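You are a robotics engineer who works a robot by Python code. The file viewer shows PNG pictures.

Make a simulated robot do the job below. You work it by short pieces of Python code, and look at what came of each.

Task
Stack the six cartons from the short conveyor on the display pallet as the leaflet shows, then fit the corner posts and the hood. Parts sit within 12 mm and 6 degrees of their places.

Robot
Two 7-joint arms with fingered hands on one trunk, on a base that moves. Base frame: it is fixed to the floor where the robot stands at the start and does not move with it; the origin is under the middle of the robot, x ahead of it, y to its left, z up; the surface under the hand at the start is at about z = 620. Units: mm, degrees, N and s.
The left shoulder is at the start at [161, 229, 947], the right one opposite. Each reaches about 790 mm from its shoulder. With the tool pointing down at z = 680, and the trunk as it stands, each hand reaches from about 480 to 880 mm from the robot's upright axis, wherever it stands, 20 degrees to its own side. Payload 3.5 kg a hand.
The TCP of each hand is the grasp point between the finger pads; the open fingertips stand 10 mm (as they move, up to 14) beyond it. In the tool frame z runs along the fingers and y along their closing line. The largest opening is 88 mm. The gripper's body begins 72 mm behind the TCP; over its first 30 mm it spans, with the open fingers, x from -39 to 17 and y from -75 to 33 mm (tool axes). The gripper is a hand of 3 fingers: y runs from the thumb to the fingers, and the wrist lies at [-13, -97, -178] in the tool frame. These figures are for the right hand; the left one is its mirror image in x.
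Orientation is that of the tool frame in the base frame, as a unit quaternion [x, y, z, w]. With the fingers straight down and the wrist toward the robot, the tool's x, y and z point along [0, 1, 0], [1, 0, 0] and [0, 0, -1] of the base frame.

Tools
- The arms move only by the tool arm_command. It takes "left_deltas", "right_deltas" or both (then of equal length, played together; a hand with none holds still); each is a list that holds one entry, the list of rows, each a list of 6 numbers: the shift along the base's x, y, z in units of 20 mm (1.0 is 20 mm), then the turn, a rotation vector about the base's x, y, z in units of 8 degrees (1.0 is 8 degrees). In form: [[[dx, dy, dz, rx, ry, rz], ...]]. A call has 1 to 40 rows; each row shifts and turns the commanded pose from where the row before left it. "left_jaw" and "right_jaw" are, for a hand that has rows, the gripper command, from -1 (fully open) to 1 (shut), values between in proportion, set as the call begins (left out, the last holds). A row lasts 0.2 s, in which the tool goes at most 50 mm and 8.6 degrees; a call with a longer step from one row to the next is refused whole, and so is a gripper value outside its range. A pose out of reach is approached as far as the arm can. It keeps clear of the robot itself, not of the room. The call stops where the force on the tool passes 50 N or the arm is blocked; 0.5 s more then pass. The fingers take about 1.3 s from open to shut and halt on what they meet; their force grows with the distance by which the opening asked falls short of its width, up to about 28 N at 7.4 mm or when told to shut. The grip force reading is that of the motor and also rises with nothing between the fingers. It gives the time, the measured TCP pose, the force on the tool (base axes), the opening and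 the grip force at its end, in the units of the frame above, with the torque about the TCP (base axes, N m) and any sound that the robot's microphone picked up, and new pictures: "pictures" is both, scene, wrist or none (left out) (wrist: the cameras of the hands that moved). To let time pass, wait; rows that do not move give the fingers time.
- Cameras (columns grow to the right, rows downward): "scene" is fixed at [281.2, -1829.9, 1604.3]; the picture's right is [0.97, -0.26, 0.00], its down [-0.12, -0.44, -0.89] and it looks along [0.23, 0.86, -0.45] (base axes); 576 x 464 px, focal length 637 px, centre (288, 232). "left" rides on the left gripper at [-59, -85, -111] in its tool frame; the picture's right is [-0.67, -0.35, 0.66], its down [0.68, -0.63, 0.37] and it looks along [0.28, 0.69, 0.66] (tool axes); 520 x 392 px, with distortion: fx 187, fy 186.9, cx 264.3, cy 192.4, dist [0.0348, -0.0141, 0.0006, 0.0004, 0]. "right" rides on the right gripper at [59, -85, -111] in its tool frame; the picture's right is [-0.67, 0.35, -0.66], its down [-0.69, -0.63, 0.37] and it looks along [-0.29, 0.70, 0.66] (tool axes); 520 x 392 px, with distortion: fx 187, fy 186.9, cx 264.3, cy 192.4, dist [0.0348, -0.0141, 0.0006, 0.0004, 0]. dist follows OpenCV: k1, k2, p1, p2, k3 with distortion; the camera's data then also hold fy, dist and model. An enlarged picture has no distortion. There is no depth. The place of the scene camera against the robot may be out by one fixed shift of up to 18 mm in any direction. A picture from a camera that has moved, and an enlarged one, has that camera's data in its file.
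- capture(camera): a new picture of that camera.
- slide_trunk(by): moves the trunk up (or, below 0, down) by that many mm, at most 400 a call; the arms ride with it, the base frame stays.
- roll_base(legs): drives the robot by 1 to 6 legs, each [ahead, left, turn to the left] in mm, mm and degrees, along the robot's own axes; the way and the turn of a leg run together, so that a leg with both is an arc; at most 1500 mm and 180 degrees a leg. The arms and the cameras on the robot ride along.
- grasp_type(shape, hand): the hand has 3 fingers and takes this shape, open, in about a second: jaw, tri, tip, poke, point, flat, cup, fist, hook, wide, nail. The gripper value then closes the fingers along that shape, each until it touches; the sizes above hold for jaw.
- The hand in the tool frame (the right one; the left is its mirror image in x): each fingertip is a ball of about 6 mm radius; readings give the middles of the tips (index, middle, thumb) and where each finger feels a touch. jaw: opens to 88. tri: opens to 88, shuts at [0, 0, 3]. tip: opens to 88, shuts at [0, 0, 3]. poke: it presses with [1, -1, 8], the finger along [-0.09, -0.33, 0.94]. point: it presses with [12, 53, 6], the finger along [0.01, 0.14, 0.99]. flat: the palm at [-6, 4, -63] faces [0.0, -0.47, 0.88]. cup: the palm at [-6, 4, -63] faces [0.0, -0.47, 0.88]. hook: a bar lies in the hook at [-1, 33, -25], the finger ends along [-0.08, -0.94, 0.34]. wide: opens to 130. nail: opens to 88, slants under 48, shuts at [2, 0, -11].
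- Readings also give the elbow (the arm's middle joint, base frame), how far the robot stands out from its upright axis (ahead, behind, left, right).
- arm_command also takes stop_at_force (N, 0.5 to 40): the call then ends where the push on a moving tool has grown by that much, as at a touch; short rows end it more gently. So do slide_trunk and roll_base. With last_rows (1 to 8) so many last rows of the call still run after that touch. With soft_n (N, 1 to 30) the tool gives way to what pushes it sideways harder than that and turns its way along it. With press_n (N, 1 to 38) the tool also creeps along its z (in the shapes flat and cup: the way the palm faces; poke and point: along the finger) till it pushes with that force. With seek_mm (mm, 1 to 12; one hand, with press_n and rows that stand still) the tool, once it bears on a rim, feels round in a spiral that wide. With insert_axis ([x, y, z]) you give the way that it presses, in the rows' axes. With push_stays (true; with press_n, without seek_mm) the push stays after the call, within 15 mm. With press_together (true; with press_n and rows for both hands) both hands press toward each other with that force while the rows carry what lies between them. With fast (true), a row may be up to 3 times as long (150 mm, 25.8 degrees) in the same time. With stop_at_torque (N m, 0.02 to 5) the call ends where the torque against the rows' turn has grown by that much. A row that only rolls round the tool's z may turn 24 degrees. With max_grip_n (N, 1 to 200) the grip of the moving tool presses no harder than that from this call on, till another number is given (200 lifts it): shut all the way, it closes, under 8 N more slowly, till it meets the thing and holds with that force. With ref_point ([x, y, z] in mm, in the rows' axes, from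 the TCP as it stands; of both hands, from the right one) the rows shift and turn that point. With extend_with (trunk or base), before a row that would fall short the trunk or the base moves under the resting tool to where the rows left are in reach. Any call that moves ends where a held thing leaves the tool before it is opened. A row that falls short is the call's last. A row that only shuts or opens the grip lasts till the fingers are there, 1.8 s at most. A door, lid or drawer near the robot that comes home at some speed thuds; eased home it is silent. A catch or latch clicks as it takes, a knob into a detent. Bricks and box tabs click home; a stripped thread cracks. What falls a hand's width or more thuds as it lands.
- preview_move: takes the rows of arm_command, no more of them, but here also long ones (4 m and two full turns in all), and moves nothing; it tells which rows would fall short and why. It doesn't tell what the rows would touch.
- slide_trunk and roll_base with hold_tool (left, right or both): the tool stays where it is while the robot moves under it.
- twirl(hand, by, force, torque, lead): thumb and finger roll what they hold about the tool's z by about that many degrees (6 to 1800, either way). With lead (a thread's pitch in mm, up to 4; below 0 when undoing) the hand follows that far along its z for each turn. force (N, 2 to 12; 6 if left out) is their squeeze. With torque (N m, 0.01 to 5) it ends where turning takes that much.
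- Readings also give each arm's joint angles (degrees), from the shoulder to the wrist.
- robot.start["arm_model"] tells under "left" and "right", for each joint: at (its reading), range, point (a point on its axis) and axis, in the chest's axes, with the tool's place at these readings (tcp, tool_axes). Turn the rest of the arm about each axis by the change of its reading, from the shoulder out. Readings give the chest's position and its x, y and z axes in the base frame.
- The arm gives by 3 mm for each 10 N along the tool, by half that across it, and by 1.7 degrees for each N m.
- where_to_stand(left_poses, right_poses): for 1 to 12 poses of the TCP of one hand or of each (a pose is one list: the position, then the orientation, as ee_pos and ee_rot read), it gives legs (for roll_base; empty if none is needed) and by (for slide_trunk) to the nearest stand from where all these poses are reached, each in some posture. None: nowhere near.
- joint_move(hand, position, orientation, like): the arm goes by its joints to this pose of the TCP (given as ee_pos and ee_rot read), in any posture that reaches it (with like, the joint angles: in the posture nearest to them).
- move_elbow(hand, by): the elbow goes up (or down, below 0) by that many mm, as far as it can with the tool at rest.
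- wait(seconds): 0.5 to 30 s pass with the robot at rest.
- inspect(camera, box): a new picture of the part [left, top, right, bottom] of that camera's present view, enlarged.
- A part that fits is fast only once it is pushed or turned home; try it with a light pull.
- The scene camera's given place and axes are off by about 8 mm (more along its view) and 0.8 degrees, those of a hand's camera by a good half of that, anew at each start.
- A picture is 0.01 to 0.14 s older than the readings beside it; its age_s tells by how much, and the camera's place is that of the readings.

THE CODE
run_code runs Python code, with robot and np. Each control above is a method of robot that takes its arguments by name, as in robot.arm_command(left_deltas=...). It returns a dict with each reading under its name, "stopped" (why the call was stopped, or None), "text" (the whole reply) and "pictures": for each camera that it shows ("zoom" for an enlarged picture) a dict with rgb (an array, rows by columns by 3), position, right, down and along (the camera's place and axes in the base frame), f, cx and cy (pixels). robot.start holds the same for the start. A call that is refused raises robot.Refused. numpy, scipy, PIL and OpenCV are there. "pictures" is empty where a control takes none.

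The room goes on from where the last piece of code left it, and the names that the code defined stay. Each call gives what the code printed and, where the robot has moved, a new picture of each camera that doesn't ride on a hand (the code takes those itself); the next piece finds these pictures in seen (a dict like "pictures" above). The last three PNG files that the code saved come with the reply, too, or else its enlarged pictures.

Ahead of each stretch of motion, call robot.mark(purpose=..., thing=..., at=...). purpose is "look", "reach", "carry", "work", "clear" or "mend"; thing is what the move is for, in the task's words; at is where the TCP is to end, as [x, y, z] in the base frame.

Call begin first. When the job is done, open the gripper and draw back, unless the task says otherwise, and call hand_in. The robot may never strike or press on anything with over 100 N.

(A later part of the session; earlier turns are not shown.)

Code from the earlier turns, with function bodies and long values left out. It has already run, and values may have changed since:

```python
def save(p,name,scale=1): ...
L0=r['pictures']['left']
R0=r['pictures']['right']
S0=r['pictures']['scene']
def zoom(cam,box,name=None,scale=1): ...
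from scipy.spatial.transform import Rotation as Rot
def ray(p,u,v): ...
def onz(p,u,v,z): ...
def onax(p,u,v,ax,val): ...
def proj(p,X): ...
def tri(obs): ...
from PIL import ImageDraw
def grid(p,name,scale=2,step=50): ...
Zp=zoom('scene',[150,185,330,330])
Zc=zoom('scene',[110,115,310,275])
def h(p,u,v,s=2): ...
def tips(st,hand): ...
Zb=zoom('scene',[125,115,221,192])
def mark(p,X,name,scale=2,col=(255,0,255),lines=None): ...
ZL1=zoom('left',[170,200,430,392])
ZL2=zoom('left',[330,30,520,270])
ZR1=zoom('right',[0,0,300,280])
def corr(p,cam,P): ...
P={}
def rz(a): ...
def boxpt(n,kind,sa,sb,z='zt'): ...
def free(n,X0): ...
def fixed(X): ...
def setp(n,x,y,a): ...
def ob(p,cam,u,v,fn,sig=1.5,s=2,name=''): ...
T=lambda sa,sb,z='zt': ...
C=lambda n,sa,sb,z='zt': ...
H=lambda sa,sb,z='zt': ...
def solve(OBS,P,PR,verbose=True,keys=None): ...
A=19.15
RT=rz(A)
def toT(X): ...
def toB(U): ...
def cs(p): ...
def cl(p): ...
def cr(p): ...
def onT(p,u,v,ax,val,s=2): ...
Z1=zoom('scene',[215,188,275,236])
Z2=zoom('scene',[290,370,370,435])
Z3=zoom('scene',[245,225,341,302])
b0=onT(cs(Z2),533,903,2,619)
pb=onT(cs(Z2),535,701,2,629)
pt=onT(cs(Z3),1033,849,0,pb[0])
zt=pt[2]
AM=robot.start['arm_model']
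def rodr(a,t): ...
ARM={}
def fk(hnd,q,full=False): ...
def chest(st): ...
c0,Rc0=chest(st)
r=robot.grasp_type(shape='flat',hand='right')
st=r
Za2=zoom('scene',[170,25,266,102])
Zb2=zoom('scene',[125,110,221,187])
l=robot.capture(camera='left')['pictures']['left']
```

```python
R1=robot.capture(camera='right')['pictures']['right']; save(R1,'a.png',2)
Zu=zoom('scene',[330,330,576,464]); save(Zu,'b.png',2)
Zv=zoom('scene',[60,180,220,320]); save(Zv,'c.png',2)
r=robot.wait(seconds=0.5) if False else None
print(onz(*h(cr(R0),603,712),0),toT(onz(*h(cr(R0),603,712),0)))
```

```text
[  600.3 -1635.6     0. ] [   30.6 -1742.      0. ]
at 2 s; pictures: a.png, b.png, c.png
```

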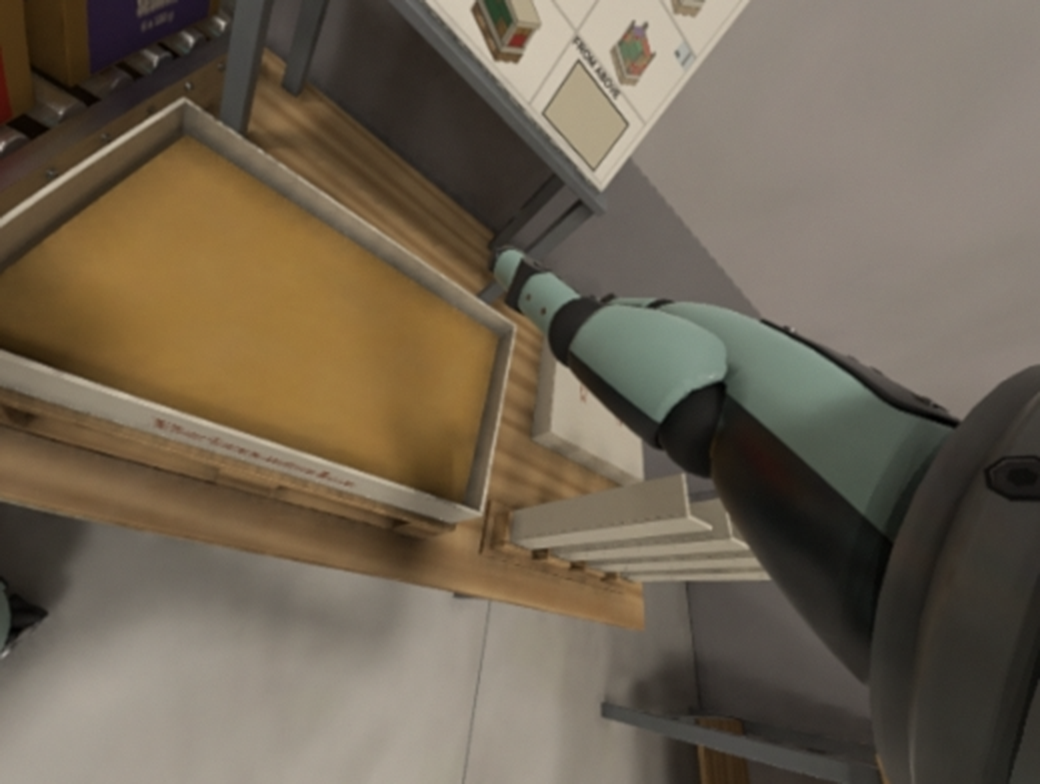

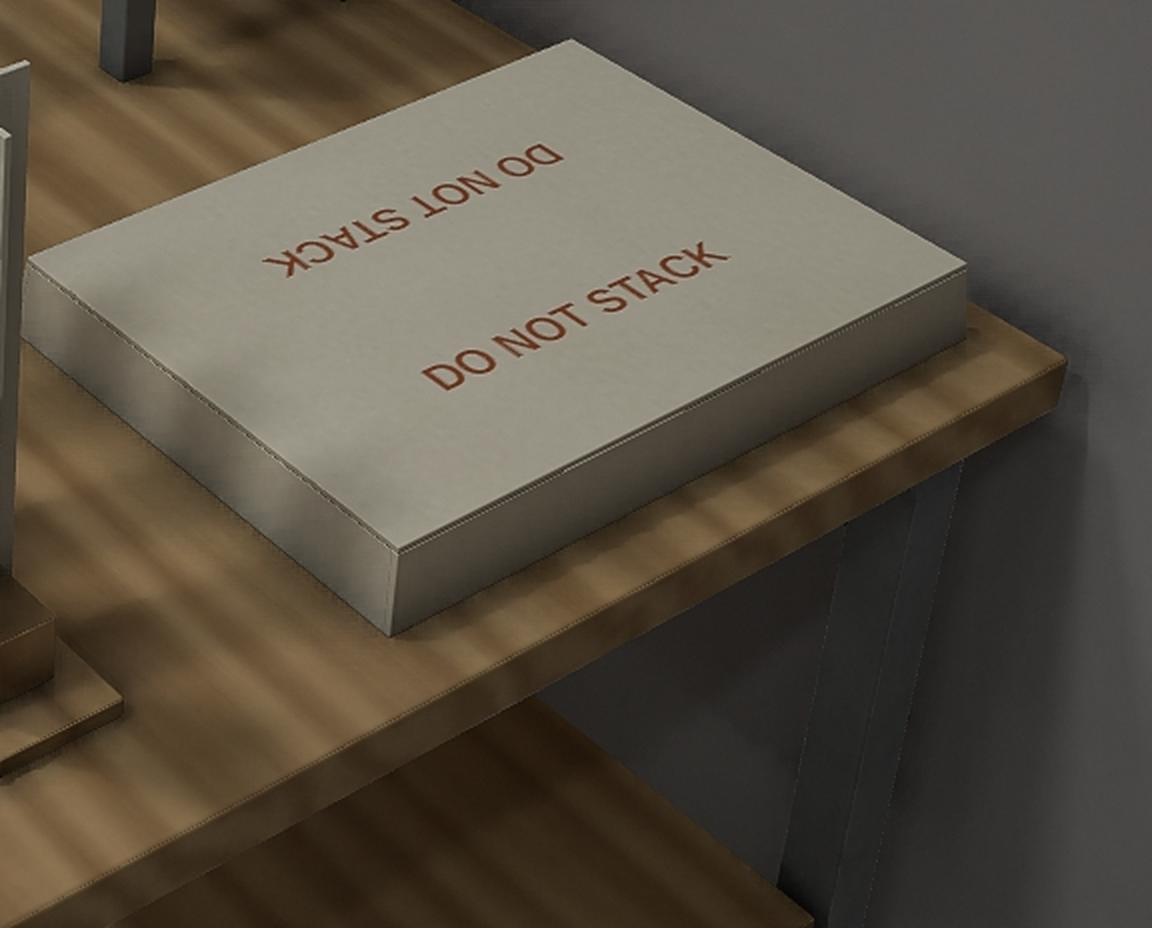

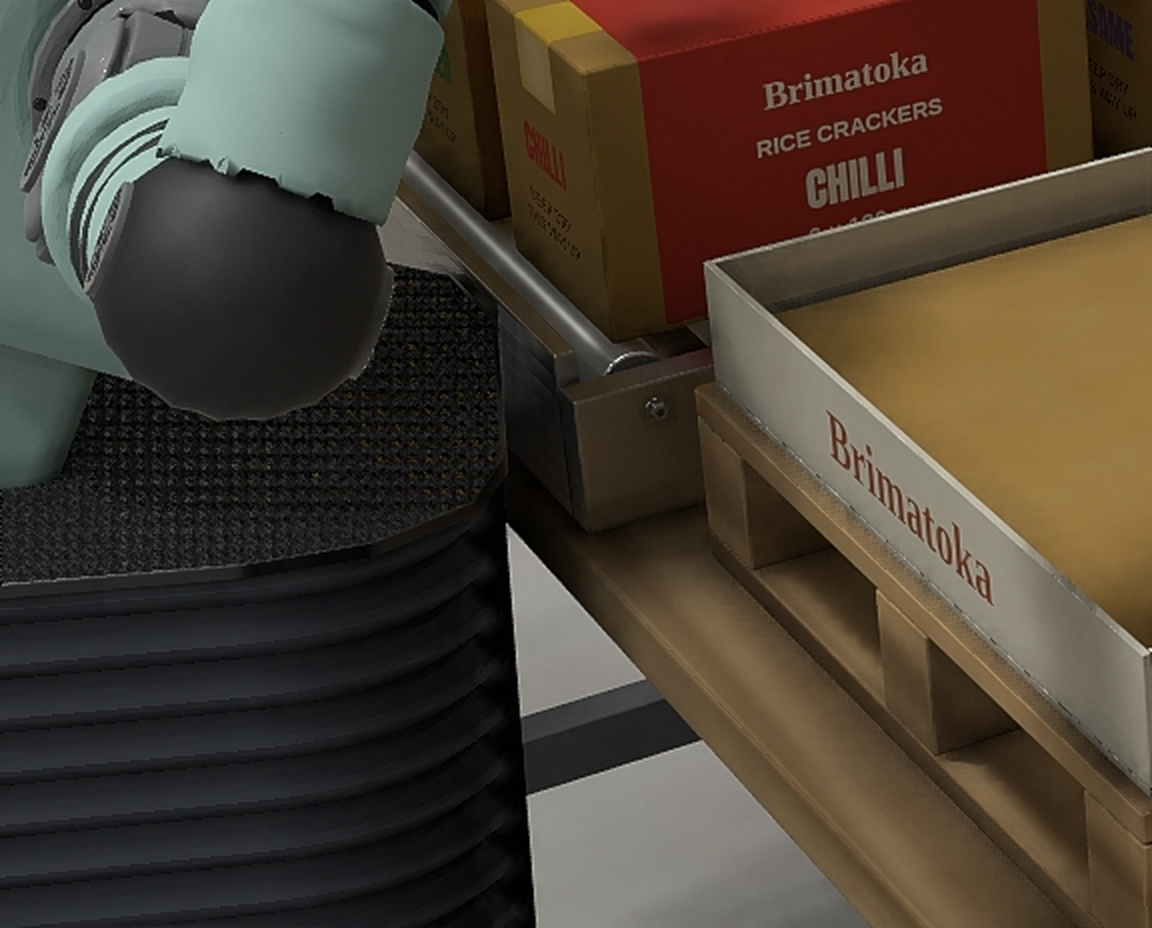

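```python
print('left foot', onT(cs(Zv),528,795,2,0),onT(cs(Zv),697,741,2,0),onT(cs(Zv),524,718,2,40),onT(cs(Zv),645,679,2,40))
print('right foot', onT(cr(R1),453,596,2,0),onT(cr(R1),453,593,2,30))
for z in (690,700,710,720):
    print(z,[onz(*h(cs(Zv),*q),z) for q in [(0,583),(240,566),(375,543),(470,502),(497,460),(497,310),(455,275),(390,264)]])
print('table corner',onT(cr(R1),643,628,2,619))
print('post1 top (right cam)',onT(cr(R1),690,516,2,940),onT(cr(R1),683,475,2,940),onT(cr(R1),711,529,2,940))
print('hood (right cam)',onT(cr(R1),549,432,2,669),onT(cr(R1),533,438,2,619))
S1=robot.capture(camera='scene')['pictures']['scene']
Zw=zoom('scene',[0,0,260,260]); save(Zw,'a.png',2)
```

```text
left foot [443.3 636.7   0. ] [569.2 637.    0. ] [458.3 670.7  40. ] [549.1 672.8  40. ]
right foot [  283.4 -1044.6     0. ] [  288.3 -1024.5    30. ]
690 [array([  29.4, -137.7,  690. ]), array([ 129.2, -148.6,  690. ]), array([ 186. , -142.5,  690. ]), array([ 227.3, -115. ,  690. ]), array([240.3, -77.6, 690. ]), array([245.3,  80. , 690. ]), array([226.4, 125.4, 690. ]), array([195.4, 146.5, 690. ])]
700 [array([  32.2, -156.3,  700. ]), array([ 130.9, -167.1,  700. ]), array([ 187.1, -161.1,  700. ]), array([ 228. , -133.9,  700. ]), array([240.8, -96.9, 700. ]), array([245.7,  58.9, 700. ]), array([227.1, 103.8, 700. ]), array([196.4, 124.7, 700. ])]
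710 [array([  35., -175.,  710.]), array([ 132.6, -185.7,  710. ]), array([ 188.2, -179.7,  710. ]), array([ 228.6, -152.8,  710. ]), array([ 241.3, -116.3,  710. ]), array([246.2,  37.9, 710. ]), array([227.8,  82.3, 710. ]), array([197.4, 102.9, 710. ])]
720 [array([  37.9, -193.6,  720. ]), array([ 134.4, -204.2,  720. ]), array([ 189.4, -198.3,  720. ]), array([ 229.3, -171.7,  720. ]), array([ 241.8, -135.6,  720. ]), array([246.6,  16.9, 720. ]), array([228.4,  60.7, 720. ]), array([198.4,  81.2, 720. ])]
table corner [  242.8 -1107.    619. ]
post1 top (right cam) [ 313.6 -731.   940. ] [ 355.1 -727.8  940. ] [ 311.1 -770.9  940. ]
hood (right cam) [ 510.7 -775.2  669. ] [ 515.3 -779.8  619. ]
at 2 s; pictures: a.png
```

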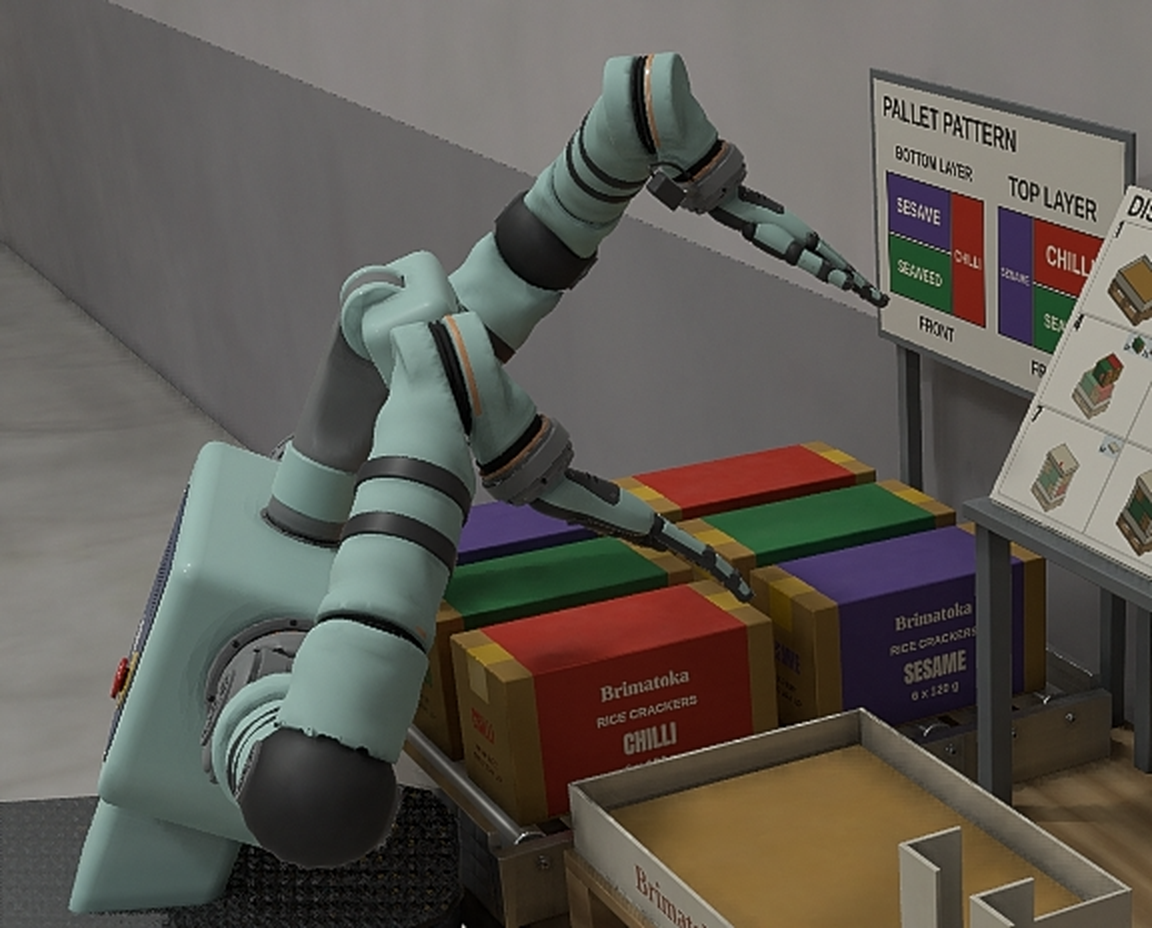

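```python
print('edge',onT(cs(Zv),930,920,2,619),onT(cs(Zv),610,610,2,619),onT(cs(Zv),870,925,2,589),onT(cs(Zv),510,527,2,589))
print('plate far',onz(*h(cs(Zw),0,801),690),onz(*h(cs(Zw),98,795),690))
print('head',[onax(*h(cs(Zw),*q),1,0) for q in [(205,445),(432,253),(460,310),(350,290),(240,850),(330,545)]])
NT=np.array([0,-0.47,0.88]); NT/=np.linalg.norm(NT); FT=np.array([0,NT[2],-NT[1]]); PALM=np.array([0,4,-63.])
def handR(n,f):
    n=np.array(n,float); n/=np.linalg.norm(n); f=np.array(f,float); f-=n*(f@n); f/=np.linalg.norm(f)
    return np.stack([np.cross(f,n),f,n],1)@np.stack([[1,0,0],FT,NT],0)
def ik(hnd,p,R,q0,iters=60,null=None):
    m=ARM[hnd]; q=np.array(q0,float)
    for it in range(iters):
        pp,RR,pts,axs=fk(hnd,q,True)
        e=np.r_[p-pp,200*Rot.from_matrix(R@RR.T).as_rotvec()]
        if np.linalg.norm(e)<0.3 and (null is None or it>null): break
        J=np.vstack([np.cross(axs,pp-pts).T,200*axs.T])
        Ji=J.T@np.linalg.inv(J@J.T+25*np.eye(6))
        dq=Ji@e
        if null is not None and it<null:
            mid=(m['lo']+m['hi'])/2; hw=(m['hi']-m['lo'])/2; z=(q-mid)/hw
            dq+=(np.eye(7)-Ji@J)@(-0.3*z**5)
        mx=np.abs(dq).max()
        if mx>0.3: dq*=0.3/mx
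        q=np.clip(q+np.degrees(dq),m['lo'],m['hi'])
    return q,np.linalg.norm(e)
def margin(hnd,q): m=ARM[hnd]; return float(np.minimum(q-m['lo'],m['hi']-q).min())
# chest pose in table frame for base (u,v,heading rel. table, lift)
def chestT(u,v,hd,lift=0):
    return np.array([u,v,0])+rz(hd)@np.array([106,4,934+lift]), rz(hd)@Rc0
def grip(hnd,c,ang,half,depth=58,phi=0,tilt=0,off=0,xo=5):
    # c: top centre; ang: direction (deg) from right hand to left hand; returns TCP pose. fingertip surface touches the face at off=0
    a=rz(ang)@np.array([1.,0,0]); fw=np.cross(a,[0,0,1.]); s=1 if hnd=='left' else -1
    n=-s*a; f=np.cos(np.radians(phi))*np.array([0,0,-1.])+np.sin(np.radians(phi))*fw
    t=np.radians(tilt); n2=n*np.cos(t)-f*np.sin(t); f2=f*np.cos(t)+n*np.sin(t)
    R=handR(n2,f2)
    tipc=np.array([0,82,-15.])
    X=np.array(c,float)+s*a*(half+6+off)+np.array([0,0,-depth])-fw*xo
    return X-R@tipc,R
def sols(hnd,pose,base,N=30,seed=0):
    c,Rc=chestT(*base); p=Rc.T@(pose[0]-c); R=Rc.T@pose[1]; rng=np.random.default_rng(seed); m=ARM[hnd]; out=[]
    for i in range(N):
        q,e=ik(hnd,p,R,rng.uniform(m['lo'],m['hi']),iters=90,null=60)
        if e<1 and not any(np.abs(q-o).max()<20 for o in out): out.append(q)
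    return out
def show(hnd,q,base):
    c,Rc=chestT(*base); p,R,pts,_=fk(hnd,q,True); W=c+pts@Rc.T
    print(hnd,q.round(0),'m%.0f'%margin(hnd,q),'elbow',W[3].round(0),'wrist',W[5].round(0))
base=(-40,450,-25,0)
for hnd in ('left','right'):
    for q in sols(hnd,grip(hnd,(415,305,838),0,128),base): show(hnd,q,base)
base=(-40,-323,0,0)
print('place')
for hnd in ('left','right'):
    for q in sols(hnd,grip(hnd,(504,-323,886),90,128),base): show(hnd,q,base)
```

```text
edge [ 244.8 -496.3  619. ] [ 232.9 -189.1  619. ] [ 239.9 -444.9  589. ] [240.5 -35.9 589. ]
plate far [-157.7  203.7  690. ] [-72.4 194.2 690. ]
head [array([  92.,    0., 1066.]), array([ 281.5,    0. , 1204.5]), array([ 297.6,    0. , 1159.1]), array([ 216.9,    0. , 1179.8]), array([ 64.7,   0. , 712.3]), array([174.3,   0. , 975.8])]
left [ 126.   57.  -91.   80.  -86.  115. -145.] m27 elbow [ 500.  589. 1023.] wrist [ 608.  323. 1015.]
left [ 149.  -13.  130.   79.  -57. -140.   50.] m10 elbow [ 322.  329. 1033.] wrist [ 608.  323. 1015.]
left [ 154.   44. -143.   79. -164.  -94.   76.] m0 elbow [ 442.  530. 1124.] wrist [ 608.  323. 1015.]
right [ 111.   26.  -53.  137. -164.  150.   40.] m0 elbow [294.  59. 927.] wrist [ 222.  323. 1014.]
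right [ 140.   40.  -77.  138. -121.   96.   77.] m6 elbow [ 248.   44. 1080.] wrist [ 222.  323. 1014.]
right [ 135.   39.  -73.  138.  119. -103.  -42.] m6 elbow [ 257.   41. 1060.] wrist [ 222.  323. 1014.]
place
left [113.  73. -62. 110. -92.  94. -53.] m34 elbow [345. 112. 998.] wrist [ 486. -130. 1063.]
left [  91.   56.  -28.  109.  146. -127. -152.] m18 elbow [378.  79. 898.] wrist [ 486. -130. 1063.]
left [-29. 146.  69. 100. -62.  74. -64.] m1 elbow [ 291.   79. 1087.] wrist [ 486. -130. 1063.]
left [ 163.  -22.  128.  109.  -44. -135.   95.] m1 elbow [ 274. -323. 1061.] wrist [ 486. -130. 1063.]
left [139.  76. -96. 110. 150. -77. 168.] m4 elbow [ 320.  104. 1070.] wrist [ 486. -130. 1063.]
left [-31. 145.  71. 100. 159. -75. 159.] m2 elbow [ 293.   81. 1083.] wrist [ 486. -130. 1063.]
right [112.  74. -61. 110. -92.  95. -54.] m34 elbow [ 340. -755.  997.] wrist [ 486. -516. 1062.]
right [  90.   58.  -27.  109.  147. -127. -153.] m17 elbow [ 373. -722.  897.] wrist [ 486. -516. 1062.]
right [-28. 144.  67. 100. -61.  75. -66.] m3 elbow [ 286. -721. 1087.] wrist [ 486. -516. 1062.]
right [ 162.  -21.  127.  110.  -45. -135.   93.] m2 elbow [ 279. -317. 1063.] wrist [ 486. -516. 1062.]
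right [138.  78. -95. 110. 150. -78. 167.] m5 elbow [ 315. -747. 1066.] wrist [ 486. -516. 1062.]
right [-31. 144.  70. 100. 159. -76. 158.] m3 elbow [ 288. -724. 1082.] wrist [ 486. -516. 1062.]
at 2 s; pictures: none, as the robot has not moved
```

```python
import time
Rf=handR((0,-1,0),(1,0,0)); qf=Rot.from_matrix(Rf).as_quat()
for z in (800,950,1150,1350,1500):
    t=time.time()
    r=robot.where_to_stand(left_poses=[[1300,230,z,*qf]],right_poses=[[1300,-230,z,*Rot.from_matrix(handR((0,1,0),(1,0,0))).as_quat()]])
    print(z,r['text'],round(time.time()-t,1))
r=robot.preview_move(left_deltas=[[[20,5,0,0,0,0]]]); print(r)
```

```text
800 legs: None
by: None 0.5
950 legs: None
by: None 0.6
1150 legs: None
by: None 0.6
1350 legs: None
by: None 0.6
1500 legs: None
by: None 0.5
{'stopped': None, 'text': 'left hand would fall short: row 1 (row 1: the arm is stretched; short by 252.0 mm and 0.0 degrees; no clear posture reaches the last pose from here; it does with the base 300.0 mm ahead and 0.0 to the left; with extend_with the robot looks for a place from which the rows are in reach)\nleft fingertips at the last pose, as now bent (base frame): [[1037.0, 134.0, 1139.0], [1043.0, 152.0, 1132.0], [1006.0, 109.0, 1161.0]]', 'left hand would fall short': 'row 1 (row 1: the arm is stretched; short by 252.0 mm and 0.0 degrees; no clear posture reaches the last pose from here; it does with the base 300.0 mm ahead and 0.0 to the left; with extend_with the robot looks for a place from which the rows are in reach)', 'left fingertips at the last pose, as now bent (base frame)': [[1037.0, 134.0, 1139.0], [1043.0, 152.0, 1132.0], [1006.0, 109.0, 1161.0]], 'pictures': {}}
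at 2 s; pictures: scene
```

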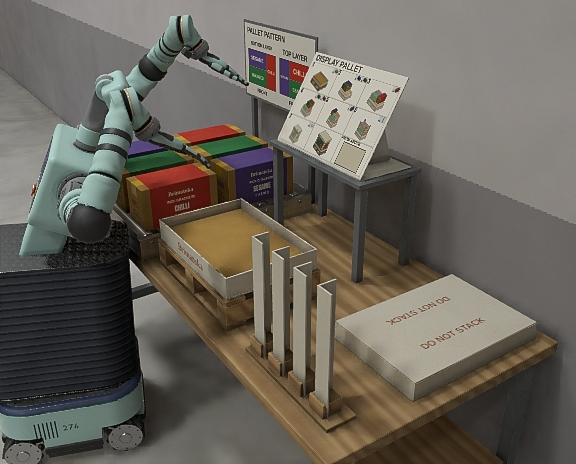

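```python
Rf=Rot.from_matrix(np.array([[0,.6,.8],[1,0,0],[0,.8,-.6]])); print(np.linalg.det(Rf.as_matrix())); qf=Rf.as_quat()
for z in (700,950,1150,1350,1500,1700):
    s=''
    for x in (700,800,850,900,950,1000):
        r=robot.where_to_stand(left_poses=[[x,230,z,*qf]])
        s+=f" | {x}: {r['legs']} {r['by']}"
    print(z,s)
```

```text
0.999999999999999
700  | 700: [] 0.0 | 800: [[0.0, 0.0, -15.0]] 0.0 | 850: [[0.0, 0.0, -15.0]] 0.0 | 900: [[0.0, 0.0, -15.0]] 0.0 | 950: [[0.0, 75.0, 0.0], [0.0, 0.0, -60.0]] 0.0 | 1000: None None
950  | 700: [] 0.0 | 800: [] 0.0 | 850: [[0.0, 0.0, -15.0]] 0.0 | 900: [[0.0, 0.0, -15.0]] 0.0 | 950: [[0.0, 0.0, -15.0]] 0.0 | 1000: [[0.0, 75.0, 0.0], [0.0, 0.0, -60.0]] 0.0
1150  | 700: [] 0.0 | 800: [[0.0, 0.0, -15.0]] 0.0 | 850: [[0.0, 0.0, -15.0]] 0.0 | 900: [[0.0, 75.0, 0.0], [0.0, 0.0, -60.0]] 100.0 | 950: [[0.0, 75.0, 0.0], [0.0, 0.0, -60.0]] 100.0 | 1000: None None
1350  | 700: [] 200.0 | 800: [[0.0, 0.0, -60.0]] 200.0 | 850: [[0.0, 0.0, -60.0]] 300.0 | 900: [[0.0, 75.0, 0.0], [0.0, 0.0, -60.0]] 300.0 | 950: [[0.0, 75.0, 0.0], [0.0, 0.0, -60.0]] 300.0 | 1000: None None
1500  | 700: [[0.0, 0.0, -15.0]] 300.0 | 800: [[0.0, 0.0, -60.0]] 300.0 | 850: [[0.0, 75.0, 0.0], [0.0, 0.0, -60.0]] 400.0 | 900: [[0.0, 75.0, 0.0], [0.0, 0.0, -60.0]] 400.0 | 950: None None | 1000: None None
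1700  | 700: [[0.0, 0.0, -60.0]] 400.0 | 800: [[0.0, 75.0, 0.0], [0.0, 0.0, -60.0]] 400.0 | 850: [[0.0, 75.0, 0.0], [0.0, 0.0, -60.0]] 400.0 | 900: None None | 950: None None | 1000: None None
at 2 s; pictures: scene
```

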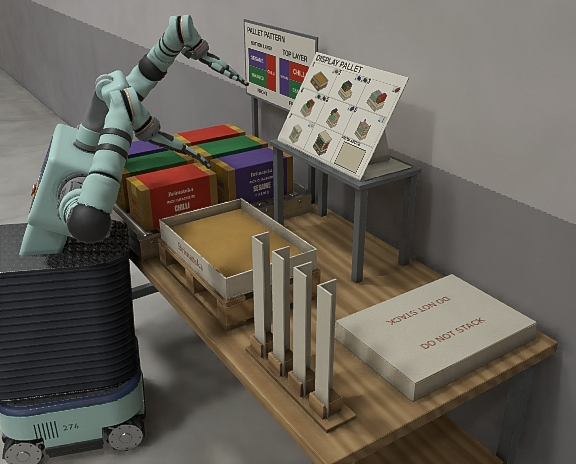

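```python
ENV={}
def box(n,lo,hi): ENV[n]=(np.array(lo,float),np.array(hi,float))
box('table',(240,-1107,585),(970,720,619)); box('conv',(253,-118,619),(903,400,699))
box('pallet',(293,-600,619),(585,-178,776)); box('shelf',(708,-608,922),(955,-147,943))
for i in range(6): box('leaf%d'%i,(722+i*24.5,-592,943+i*43.5),(940,-168,943+(i+1)*43.5))
box('leg1',(715,-185,619),(745,-155,925)); box('leg2',(715,-600,619),(745,-570,925))
box('board',(930,-160,930),(955,400,1290)); box('wall',(985,-2000,0),(1100,2000,2500))
for i in range(4): box('post%d'%i,(311,-755-84.3*i,629),(356,-709.5-84.3*i,940))
box('hood',(511,-1061,619),(930,-774,669))
CART=dict(N0=(414.8,-24.3),N1=(415,141),N2=(415,305),F0=(714.1,-24.8),F1=(714.8,140.6),F2=(715,304.6))
for n,(u,v) in CART.items(): box(n,(u-128.3,v-63.5,699),(u+128.3,v+63.5,838))
def boxd(X,lo,hi):
    d=np.maximum(lo-X,X-hi); return np.linalg.norm(np.maximum(d,0),axis=-1)+np.minimum(d.max(-1),0)
def spheres(hnd,q):
    p,R,pts,axs=fk(hnd,q,True); s=-1 if hnd=='left' else 1
    S=[];r=[]
    for t in (0.35,0.6,0.8,1.0): S.append(pts[1]+(pts[3]-pts[1])*t); r.append(56)
    for t in (0.3,0.55,0.8,1.0): S.append(pts[3]+(pts[5]-pts[3])*t); r.append(48)
    for X,rr in [((-13,-64,-134),40),((62,-92,-120),22),((-5,-25,-95),24),((0,10,-75),16)]:
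        S.append(p+R@(np.array(X)*[s,1,1])); r.append(rr)
    return np.array(S),np.array(r)
def selfd(S,r):
    d=boxd(S,np.array([-100,-150,-260]),np.array([85,150,95]))-r
    d2=boxd(S,np.array([-30,-85,95]),np.array([75,85,330]))-r
    return min(d[1:].min(),d2[1:].min())
def envd(hnd,q,base,skip=(),nsph=12):
    c,Rc=chestT(*base); S,r=spheres(hnd,q); W=(c+S@Rc.T)[:nsph]; best=(1e9,'',0)
    for n,(lo,hi) in ENV.items():
        if n in skip: continue
        d=boxd(W,lo,hi)-r[:nsph]
        if d.min()<best[0]: best=(round(d.min()),n,int(d.argmin()))
    return best
def swivel_family(hnd,pose,base,q0):
    # walk the null space both ways from q0
    c,Rc=chestT(*base); p=Rc.T@(pose[0]-c); R=Rc.T@pose[1]; m=ARM[hnd]
    q,e=ik(hnd,p,R,q0,iters=100)
    if e>1: return []
    out=[q]
    for sg in (1,-1):
        qq=q.copy(); prev=None
        for k in range(40):
            pp,RR,pts,axs=fk(hnd,qq,True); J=np.vstack([np.cross(axs,pp-pts).T,200*axs.T]); nv=np.linalg.svd(J)[2][-1]
            if prev is None: nv=nv*np.sign(nv[2]+1e-9)*sg
            elif nv@prev<0: nv=-nv
            prev=nv; qq,e=ik(hnd,p,R,qq+8*nv,iters=10)
            if e>1 or margin(hnd,qq)<1: break
            out=out+[qq] if sg>0 else [qq]+out
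    return out
print('head chest frame',[(np.array(x)-c0)@Rc0 for x in [(92,0,1066),(281.5,0,1204),(297.6,0,1159),(217,0,1180),(64.7,0,712),(174,0,976)]])
QN={'left':np.array([110,70,-60,100,-90,95,-53.]),'right':np.array([110,70,-60,100,-90,95,-53.])}
def best(hnd,pose,base,q0=None,skip=(),N=12):
    bs=None
    for q in (sols(hnd,pose,base,N=N) if q0 is None else [q0]):
        for qq in swivel_family(hnd,pose,base,q):
            S,r=spheres(hnd,qq); sc=min(margin(hnd,qq),selfd(S,r)/2,envd(hnd,qq,base,skip,10)[0]/2+10)
            if bs is None or sc>bs[0]: bs=(sc,qq)
    return bs
t=time.time()
for base in [(-60,305,-20,0),(-60,305,-20,200),(-60,305,-20,300),(-60,450,-35,200),(-60,450,-35,300),(-40,150,0,250),(-100,305,0,250)]:
    print(base)
    for hnd in ('left','right'):
        b=best(hnd,grip(hnd,(415,305,838),0,128),base,N=8)
        if b: print('  %.0f'%b[0],end=' '); show(hnd,b[1],base)
print(time.time()-t)
```

```text
head chest frame [array([-69.7,   0.6, 113. ]), array([ 40.2,   0.7, 320.1]), array([ 74.4,   0.7, 286.7]), array([ -7.3,   0.7, 270.2]), array([  60.9,    0.1, -217.2]), array([43.5,  0.5, 68. ])]
(-60, 305, -20, 0)
  14 left [ 126.   71.  -93.   88.  -91.  120. -158.] m14 elbow [ 450.  562. 1027.] wrist [ 608.  323. 1015.]
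  -6 right [ 129.   11.  -65.  116. -146.  128.   66.] m18 elbow [315.  51. 997.] wrist [ 222.  323. 1015.]
(-60, 305, -20, 200)
  21 left [ 105.   63.  -96.   85.  -89.   92. -151.] m21 elbow [ 471.  545. 1133.] wrist [ 608.  323. 1015.]
  21 right [ 131.    1. -103.  113. -142.   85.  104.] m22 elbow [ 312.   99. 1171.] wrist [ 222.  323. 1014.]
(-60, 305, -20, 300)
  19 left [  94.   54.  -97.   74.  -89.   84. -153.] m19 elbow [ 470.  520. 1172.] wrist [ 608.  323. 1015.]
  26 right [  75.    3.  -88.  102.   62. -119.  -46.] m26 elbow [ 232.   35. 1015.] wrist [ 222.  323. 1014.]
(-60, 450, -35, 200)
  33 left [ 100.   67.  -90.   85.  -88.   90. -139.] m33 elbow [ 514.  571. 1124.] wrist [ 608.  323. 1015.]
  23 right [  68.   10.  -67.  121.   76. -138.  -65.] m23 elbow [122.  79. 898.] wrist [ 222.  323. 1014.]
(-60, 450, -35, 300)
  30 left [  90.   57.  -91.   74.  -88.   81. -142.] m30 elbow [ 508.  546. 1164.] wrist [ 608.  323. 1015.]
  34 right [  58.   12.  -73.  110.   49. -113.  -85.] m34 elbow [ 73.  82. 965.] wrist [ 222.  323. 1014.]
(-40, 150, 0, 250)
  10 left [121. -13. 136.  69. -79. -99.   4.] m10 elbow [ 377.  222. 1151.] wrist [ 608.  323. 1015.]
  17 right [  94.   -6.  -89.   94.   86. -125.  -16.] m17 elbow [ 351.   67. 1041.] wrist [ 222.  323. 1014.]
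(-100, 305, 0, 250)
  23 right [ 132.   12. -123.  121.   75.  -73.   -8.] m23 elbow [ 345.  185. 1235.] wrist [ 222.  323. 1014.]
12.148108720779419
at 2 s; pictures: none, as the robot has not moved
```

```python
def baseT(st):
    x,y,hd=st['robot x, y, heading']; U=toT([x,y,0]); return U[0],U[1],hd-A
def leg_to(cur,tgt):
    d=np.array([tgt[0]-cur[0],tgt[1]-cur[1],0])@rz(cur[2]); th=tgt[2]-cur[2]
    k=1 if abs(th)<1e-3 else np.radians(th/2)/np.sin(np.radians(th/2))
    d=rz(-th/2)@d*k; return [float(d[0]),float(d[1]),float(th)]
def brief(r):
    print('stopped:',r['stopped'],'t',r['time_s'],'base',np.array(baseT(r)),'trunk',r['trunk travel left (down, up)'])
    for hnd in ('left','right'):
        print(' ',hnd,toT(r[hnd+'_ee_pos']),'F',toT(r[hnd+'_ft_force']),'q',np.array(r[hnd+'_joint angles']).round(0),'op',r[hnd+'_opening'],r[hnd+'_grip_force'])
    known=set(robot.start)
    for k in r:
        if k not in known: print('  *',k,r[k])
lg=leg_to(baseT(st),(-50,450,-35)); print(lg)
robot.mark(purpose='reach',thing='sesame carton',at=toB([415,305,900]).tolist())
r=robot.roll_base(legs=[lg]); brief(r); st=r
r=robot.slide_trunk(by=280); print(r['text']); st=r
```

```text
[-249.38357855091706, 384.2899032912843, -15.950000000000003]
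stopped: None t 5.2 base [-37.6 456.  -35.2] trunk [-40.0, 415.0]
  left [ 440.3  166.7 1120.6] F [ 1.1 -0.2  0. ] q [ 154.   49.  -70.   78.  140. -132.  110.] op 0.1 0.0
  right [  73.9  -42.1 1020. ] F [-0.6 -0.5  0.5] q [  -4.  102.   92.  122.  162. -138.   99.] op 0.1 0.0
time_s: 9.2
left_ee_pos: [362.8, 301.4, 1398.0]
left_ee_rot: [0.8, 0.6, 0.001, -0.002]
left_ft_force: [0.5, -1.1, 0.7]
left_ft_torque: [0.0, 0.01, 0.01]
left_opening: 0.1
left_grip_force: 0.0
left_shape: flat
left_fingertips: [[-8.7, 78.6, -18.1], [8.7, 85.7, -12.9], [-33.4, 48.6, -40.1]]
left_joint angles: [124.7, 35.7, -72.9, 55.4, 122.9, -111.0, 83.1]
left_elbow: [159.0, 569.9, 1445.8]
right_ee_pos: [83.3, -15.5, 1299.5]
right_ee_rot: [0.799, 0.602, 0.001, -0.001]
right_ft_force: [-0.9, -0.4, 0.1]
right_ft_torque: [-0.03, -0.02, -0.02]
right_opening: 0.1
right_grip_force: 0.1
right_shape: flat
right_fingertips: [[10.0, 78.1, -17.0], [-10.0, 88.6, -15.7], [33.4, 47.4, -39.1]]
right_joint angles: [0.9, 115.8, 35.2, 114.6, 132.3, -90.5, 65.4]
right_elbow: [-275.6, -83.3, 1387.6]
trunk travel left (down, up): [-320.0, 135.0]
robot x, y, heading: [-185.1, 418.4, -16.2]
stands out: [655.0, 265.0, 311.0, 582.0]
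chest position: [-199.4, 417.7, 1242.2]
chest axes: [[0.9592, -0.2777, -0.0537], [0.2782, 0.9605, 0.0014], [0.0512, -0.0162, 0.9986]]
at 9 s; pictures: scene
```

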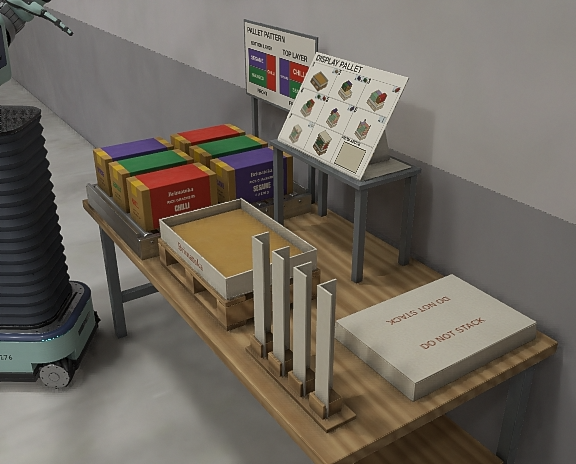

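```python
Zd=zoom('scene',[80,115,240,244]); 
def wire(p,boxes,name,scale=2):
    im=mark(p,None,None,scale); d=ImageDraw.Draw(im)
    for pts in boxes:
        uv=proj(p,toB(np.array(pts)))*scale
        d.line([tuple(x) for x in uv],fill=(0,255,255),width=1)
    if name: im.save(name)
    return im
def rect(u,v,L,W,z,a=0): return [np.array([u,v,z])+rz(a)@np.array([sa*L/2,sb*W/2,0]) for sa,sb in [(1,1),(1,-1),(-1,-1),(-1,1),(1,1)]]
wire(cs(Zd),[rect(u,v,256.5,127,837.6) for u,v in CART.values()],'a.png')
Ze=zoom('scene',[0,90,200,400]); save(Ze,'b.png',2)
l=robot.capture(camera='left')['pictures']['left']; L2=l
wire(cl(l),[rect(u,v,256.5,127,837.6) for u,v in CART.values()]+[rect(438.9,-389,282.6,413.5,776)],'c.png')
```

```text
at 9 s; pictures: a.png, b.png, c.png
```

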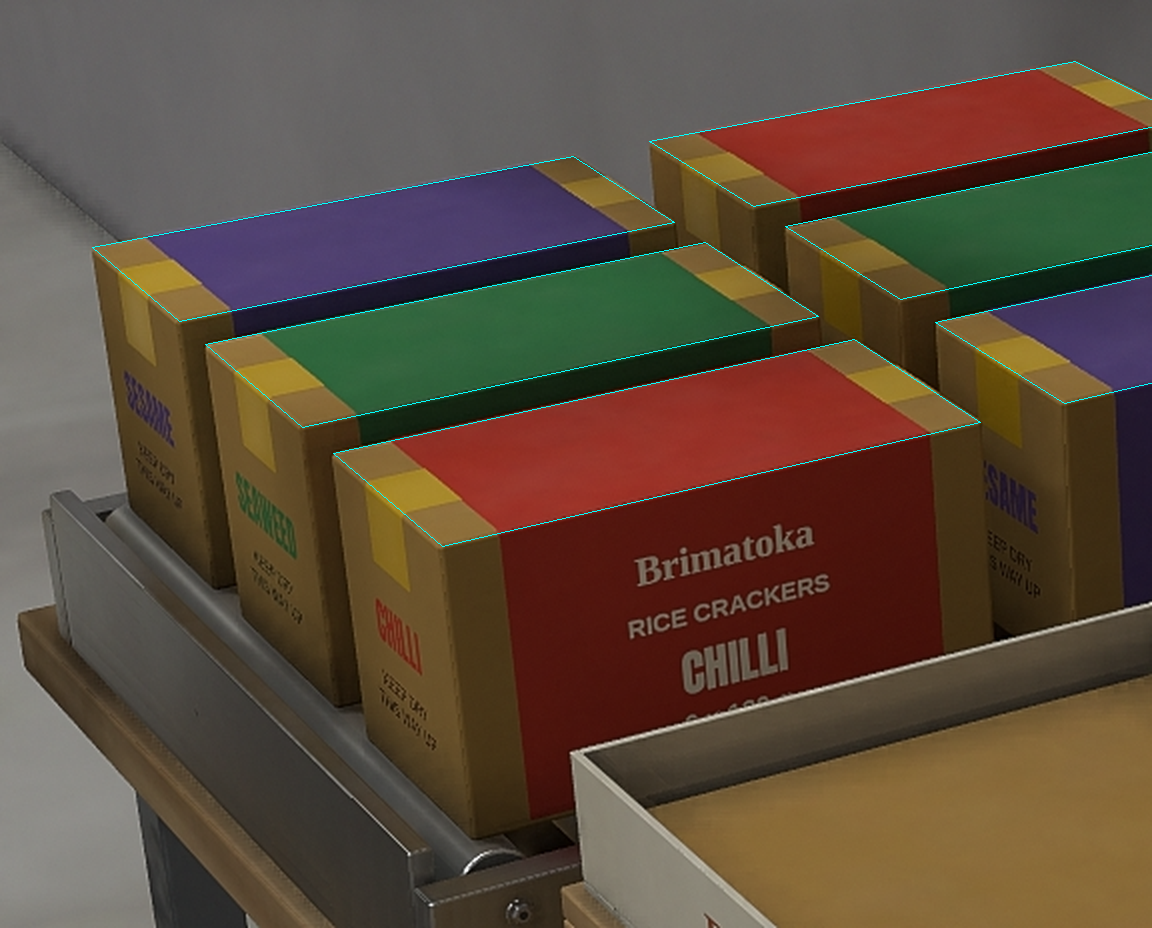

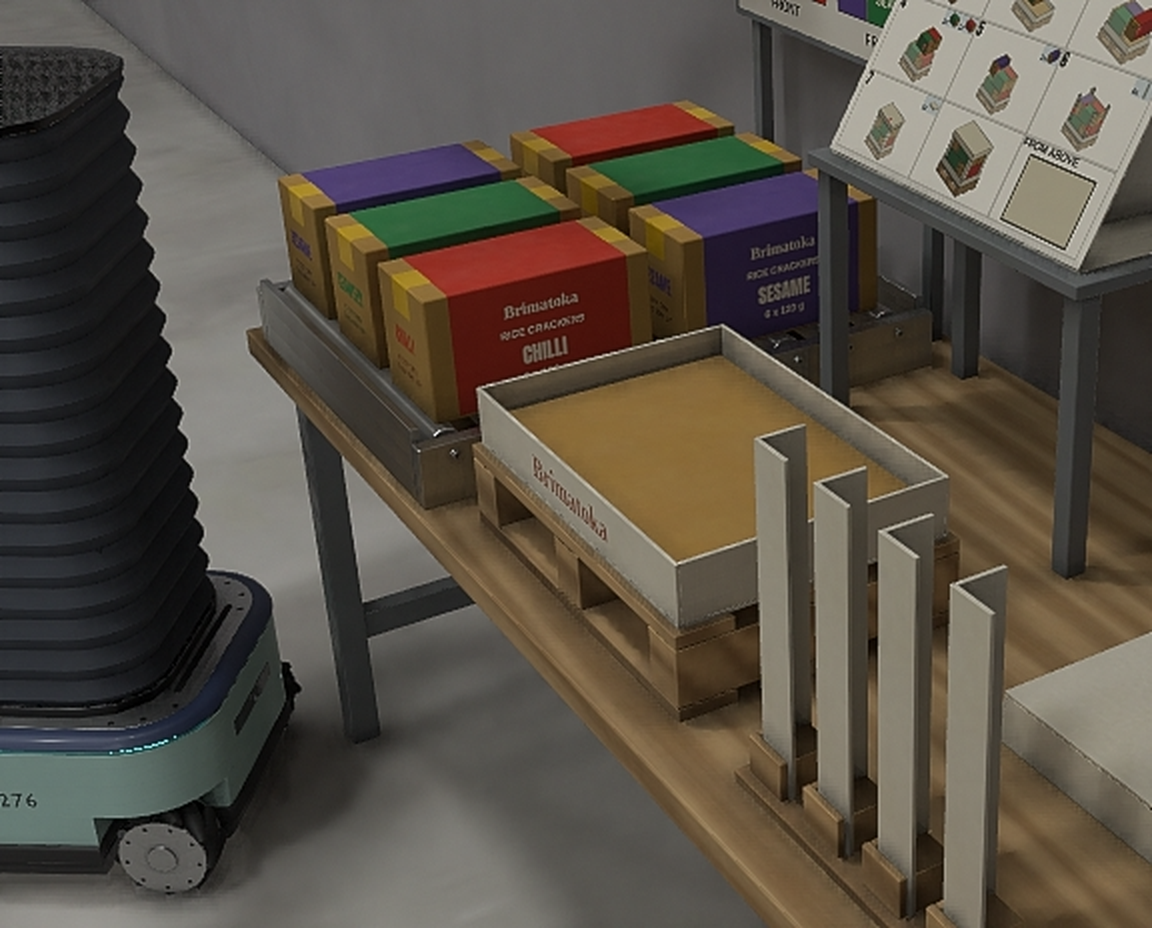

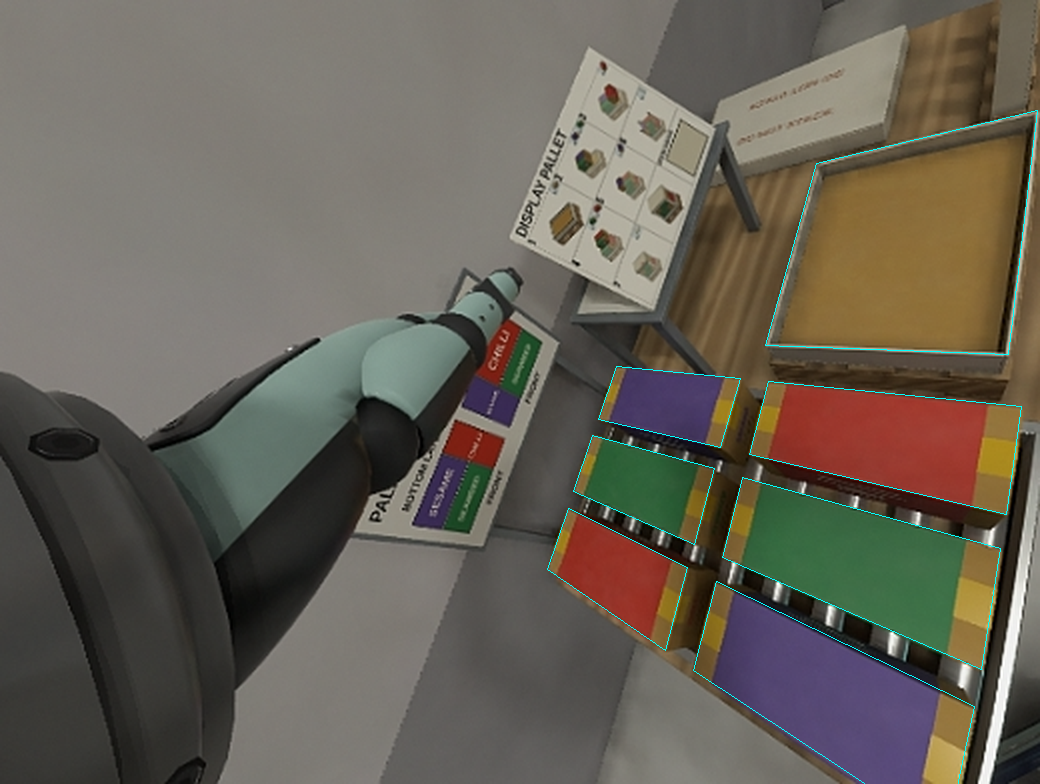

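```python
print('leg',onT(cs(Ze),355,743,2,0),onT(cs(Ze),380,737,2,0),'table corner',onT(cs(Zd),20,613,2,619),'conv',onT(cs(Zd),52,493,0,258),onT(cs(Zd),412,851,0,258))
bx=np.array(st['robot x, y, heading'][:2]+[0]); 
for q in [(122,60),(135,150),(150,260),(170,370),(190,470),(215,590),(272,600),(300,688)]:
    o,d=ray(cs(Ze),q[0]/2,q[1]/2); nrm=np.array([d[1],-d[0],0]); nrm/=np.linalg.norm(nrm)
    dist=(o-bx)@nrm; tt=((bx-o)[:2]@d[:2])/(d[:2]@d[:2]); print(q,'support %.0f'%dist,'z %.0f'%(o+d*tt)[2],'dir',np.degrees(np.arctan2(nrm[1],nrm[0]))-st['robot x, y, heading'][2])
def poseB(pose): return [*toB(pose[0]).tolist(),*Rot.from_matrix(RT@pose[1]).as_quat().tolist()]
r=robot.where_to_stand(left_poses=[poseB(grip('left',(415,305,z),0,128)) for z in (838,1000)],right_poses=[poseB(grip('right',(415,305,z),0,128)) for z in (838,1000)]); print(r['text'])
def chestT(u,v,hd,lift=0):
    k=lift/280; pit=26-23.0*k if k<=1 else 3
    return np.array([u,v,0])+rz(hd)@np.array([106-119.5*min(k,1.13),0,934+308*k]), rz(hd)@Rot.from_euler('y',pit,degrees=True).as_matrix()
box('table',(240,-1107,585),(970,425,619))
b0=baseT(st)
for base in [(*b0,280),(*b0,200),(*b0,140),(30,520,-45,280),(80,600,-55,280),(20,400,-35,280),(20,330,-25,280)]:
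    print(np.array(base))
    for hnd in ('left','right'):
        b=best(hnd,grip(hnd,(415,305,838),0,128),base,N=8)
        if b: print('  %.0f'%b[0],end=' '); show(hnd,b[1],base)
```

```text
leg [284.2 389.2   0. ] [318.5 383.2   0. ] table corner [244.3 451.6 619. ] conv [258.  404.4 700.3] [258.  -85.6 700.4]
(122, 60) support 186 z 993 dir 23.393623525846223
(135, 150) support 183 z 886 dir 23.482063529050002
(150, 260) support 177 z 749 dir 23.620142839147718
(170, 370) support 177 z 603 dir 23.623267368430025
(190, 470) support 179 z 464 dir 23.572963323593367
(215, 590) support 183 z 285 dir 23.478543701091148
(272, 600) support 251 z 258 dir 21.780227887760155
(300, 688) support 268 z 115 dir 21.352543847427597
legs: [[0.0, 75.0, 0.0], [0.0, 0.0, -15.0]]
by: -200.0
[-37.6 456.  -35.3 280. ]
  37 right [ 65.  14. -92.  95.  57. -77. -86.] m37 elbow [  78.   91. 1104.] wrist [ 222.  323. 1014.]
[-37.6 456.  -35.3 200. ]
  19 left [  97.   -4.  124.   55.  -54. -116.   41.] m19 elbow [ 341.  364. 1112.] wrist [ 608.  323. 1015.]
  33 right [  50.   10.  -63.  111.   64. -119.  -89.] m33 elbow [ 51. 108. 927.] wrist [ 222.  323. 1014.]
[-37.6 456.  -35.3 140. ]
  26 left [  93.   57.  -88.   73.  -90.  100. -146.] m26 elbow [ 486.  570. 1094.] wrist [ 608.  323. 1015.]
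  24 right [  63.   10.  -60.  120.   84. -139.  -68.] m24 elbow [106.  93. 886.] wrist [ 222.  323. 1014.]
[ 30 520 -45 280]
  45 left [  53.   31.  -49.   47.  116. -107.   95.] m45 elbow [ 468.  560. 1096.] wrist [ 608.  323. 1015.]
  40 right [  38.   18.  -69.  104.   51.  -91. -115.] m40 elbow [ -18.  165. 1007.] wrist [ 222.  323. 1014.]
[ 80 600 -55 280]
  54 left [  47.   32.  -40.   56.  110. -107.  108.] m54 elbow [ 517.  588. 1075.] wrist [ 608.  323. 1015.]
  40 right [  42.   26.  -70.  104.   57.  -80. -131.] m40 elbow [ -47.  222. 1034.] wrist [ 222.  323. 1014.]
[ 20 400 -35 280]
  48 left [  47.   34.  -43.   58.  114. -116.   95.] m48 elbow [ 438.  545. 1078.] wrist [ 608.  323. 1015.]
  33 right [ 55.  10. -90. 104.  53. -94. -76.] m33 elbow [ 113.   60. 1055.] wrist [ 222.  323. 1014.]
[ 20 330 -25 280]
  47 left [  51.   31.  -48.   54.  115. -117.   88.] m47 elbow [ 412.  520. 1086.] wrist [ 608.  323. 1015.]
  13 right [  99.   -9. -120.  100. -151.   66.  110.] m13 elbow [ 259.  132. 1226.] wrist [ 222.  323. 1014.]
at 9 s; pictures: scene
```

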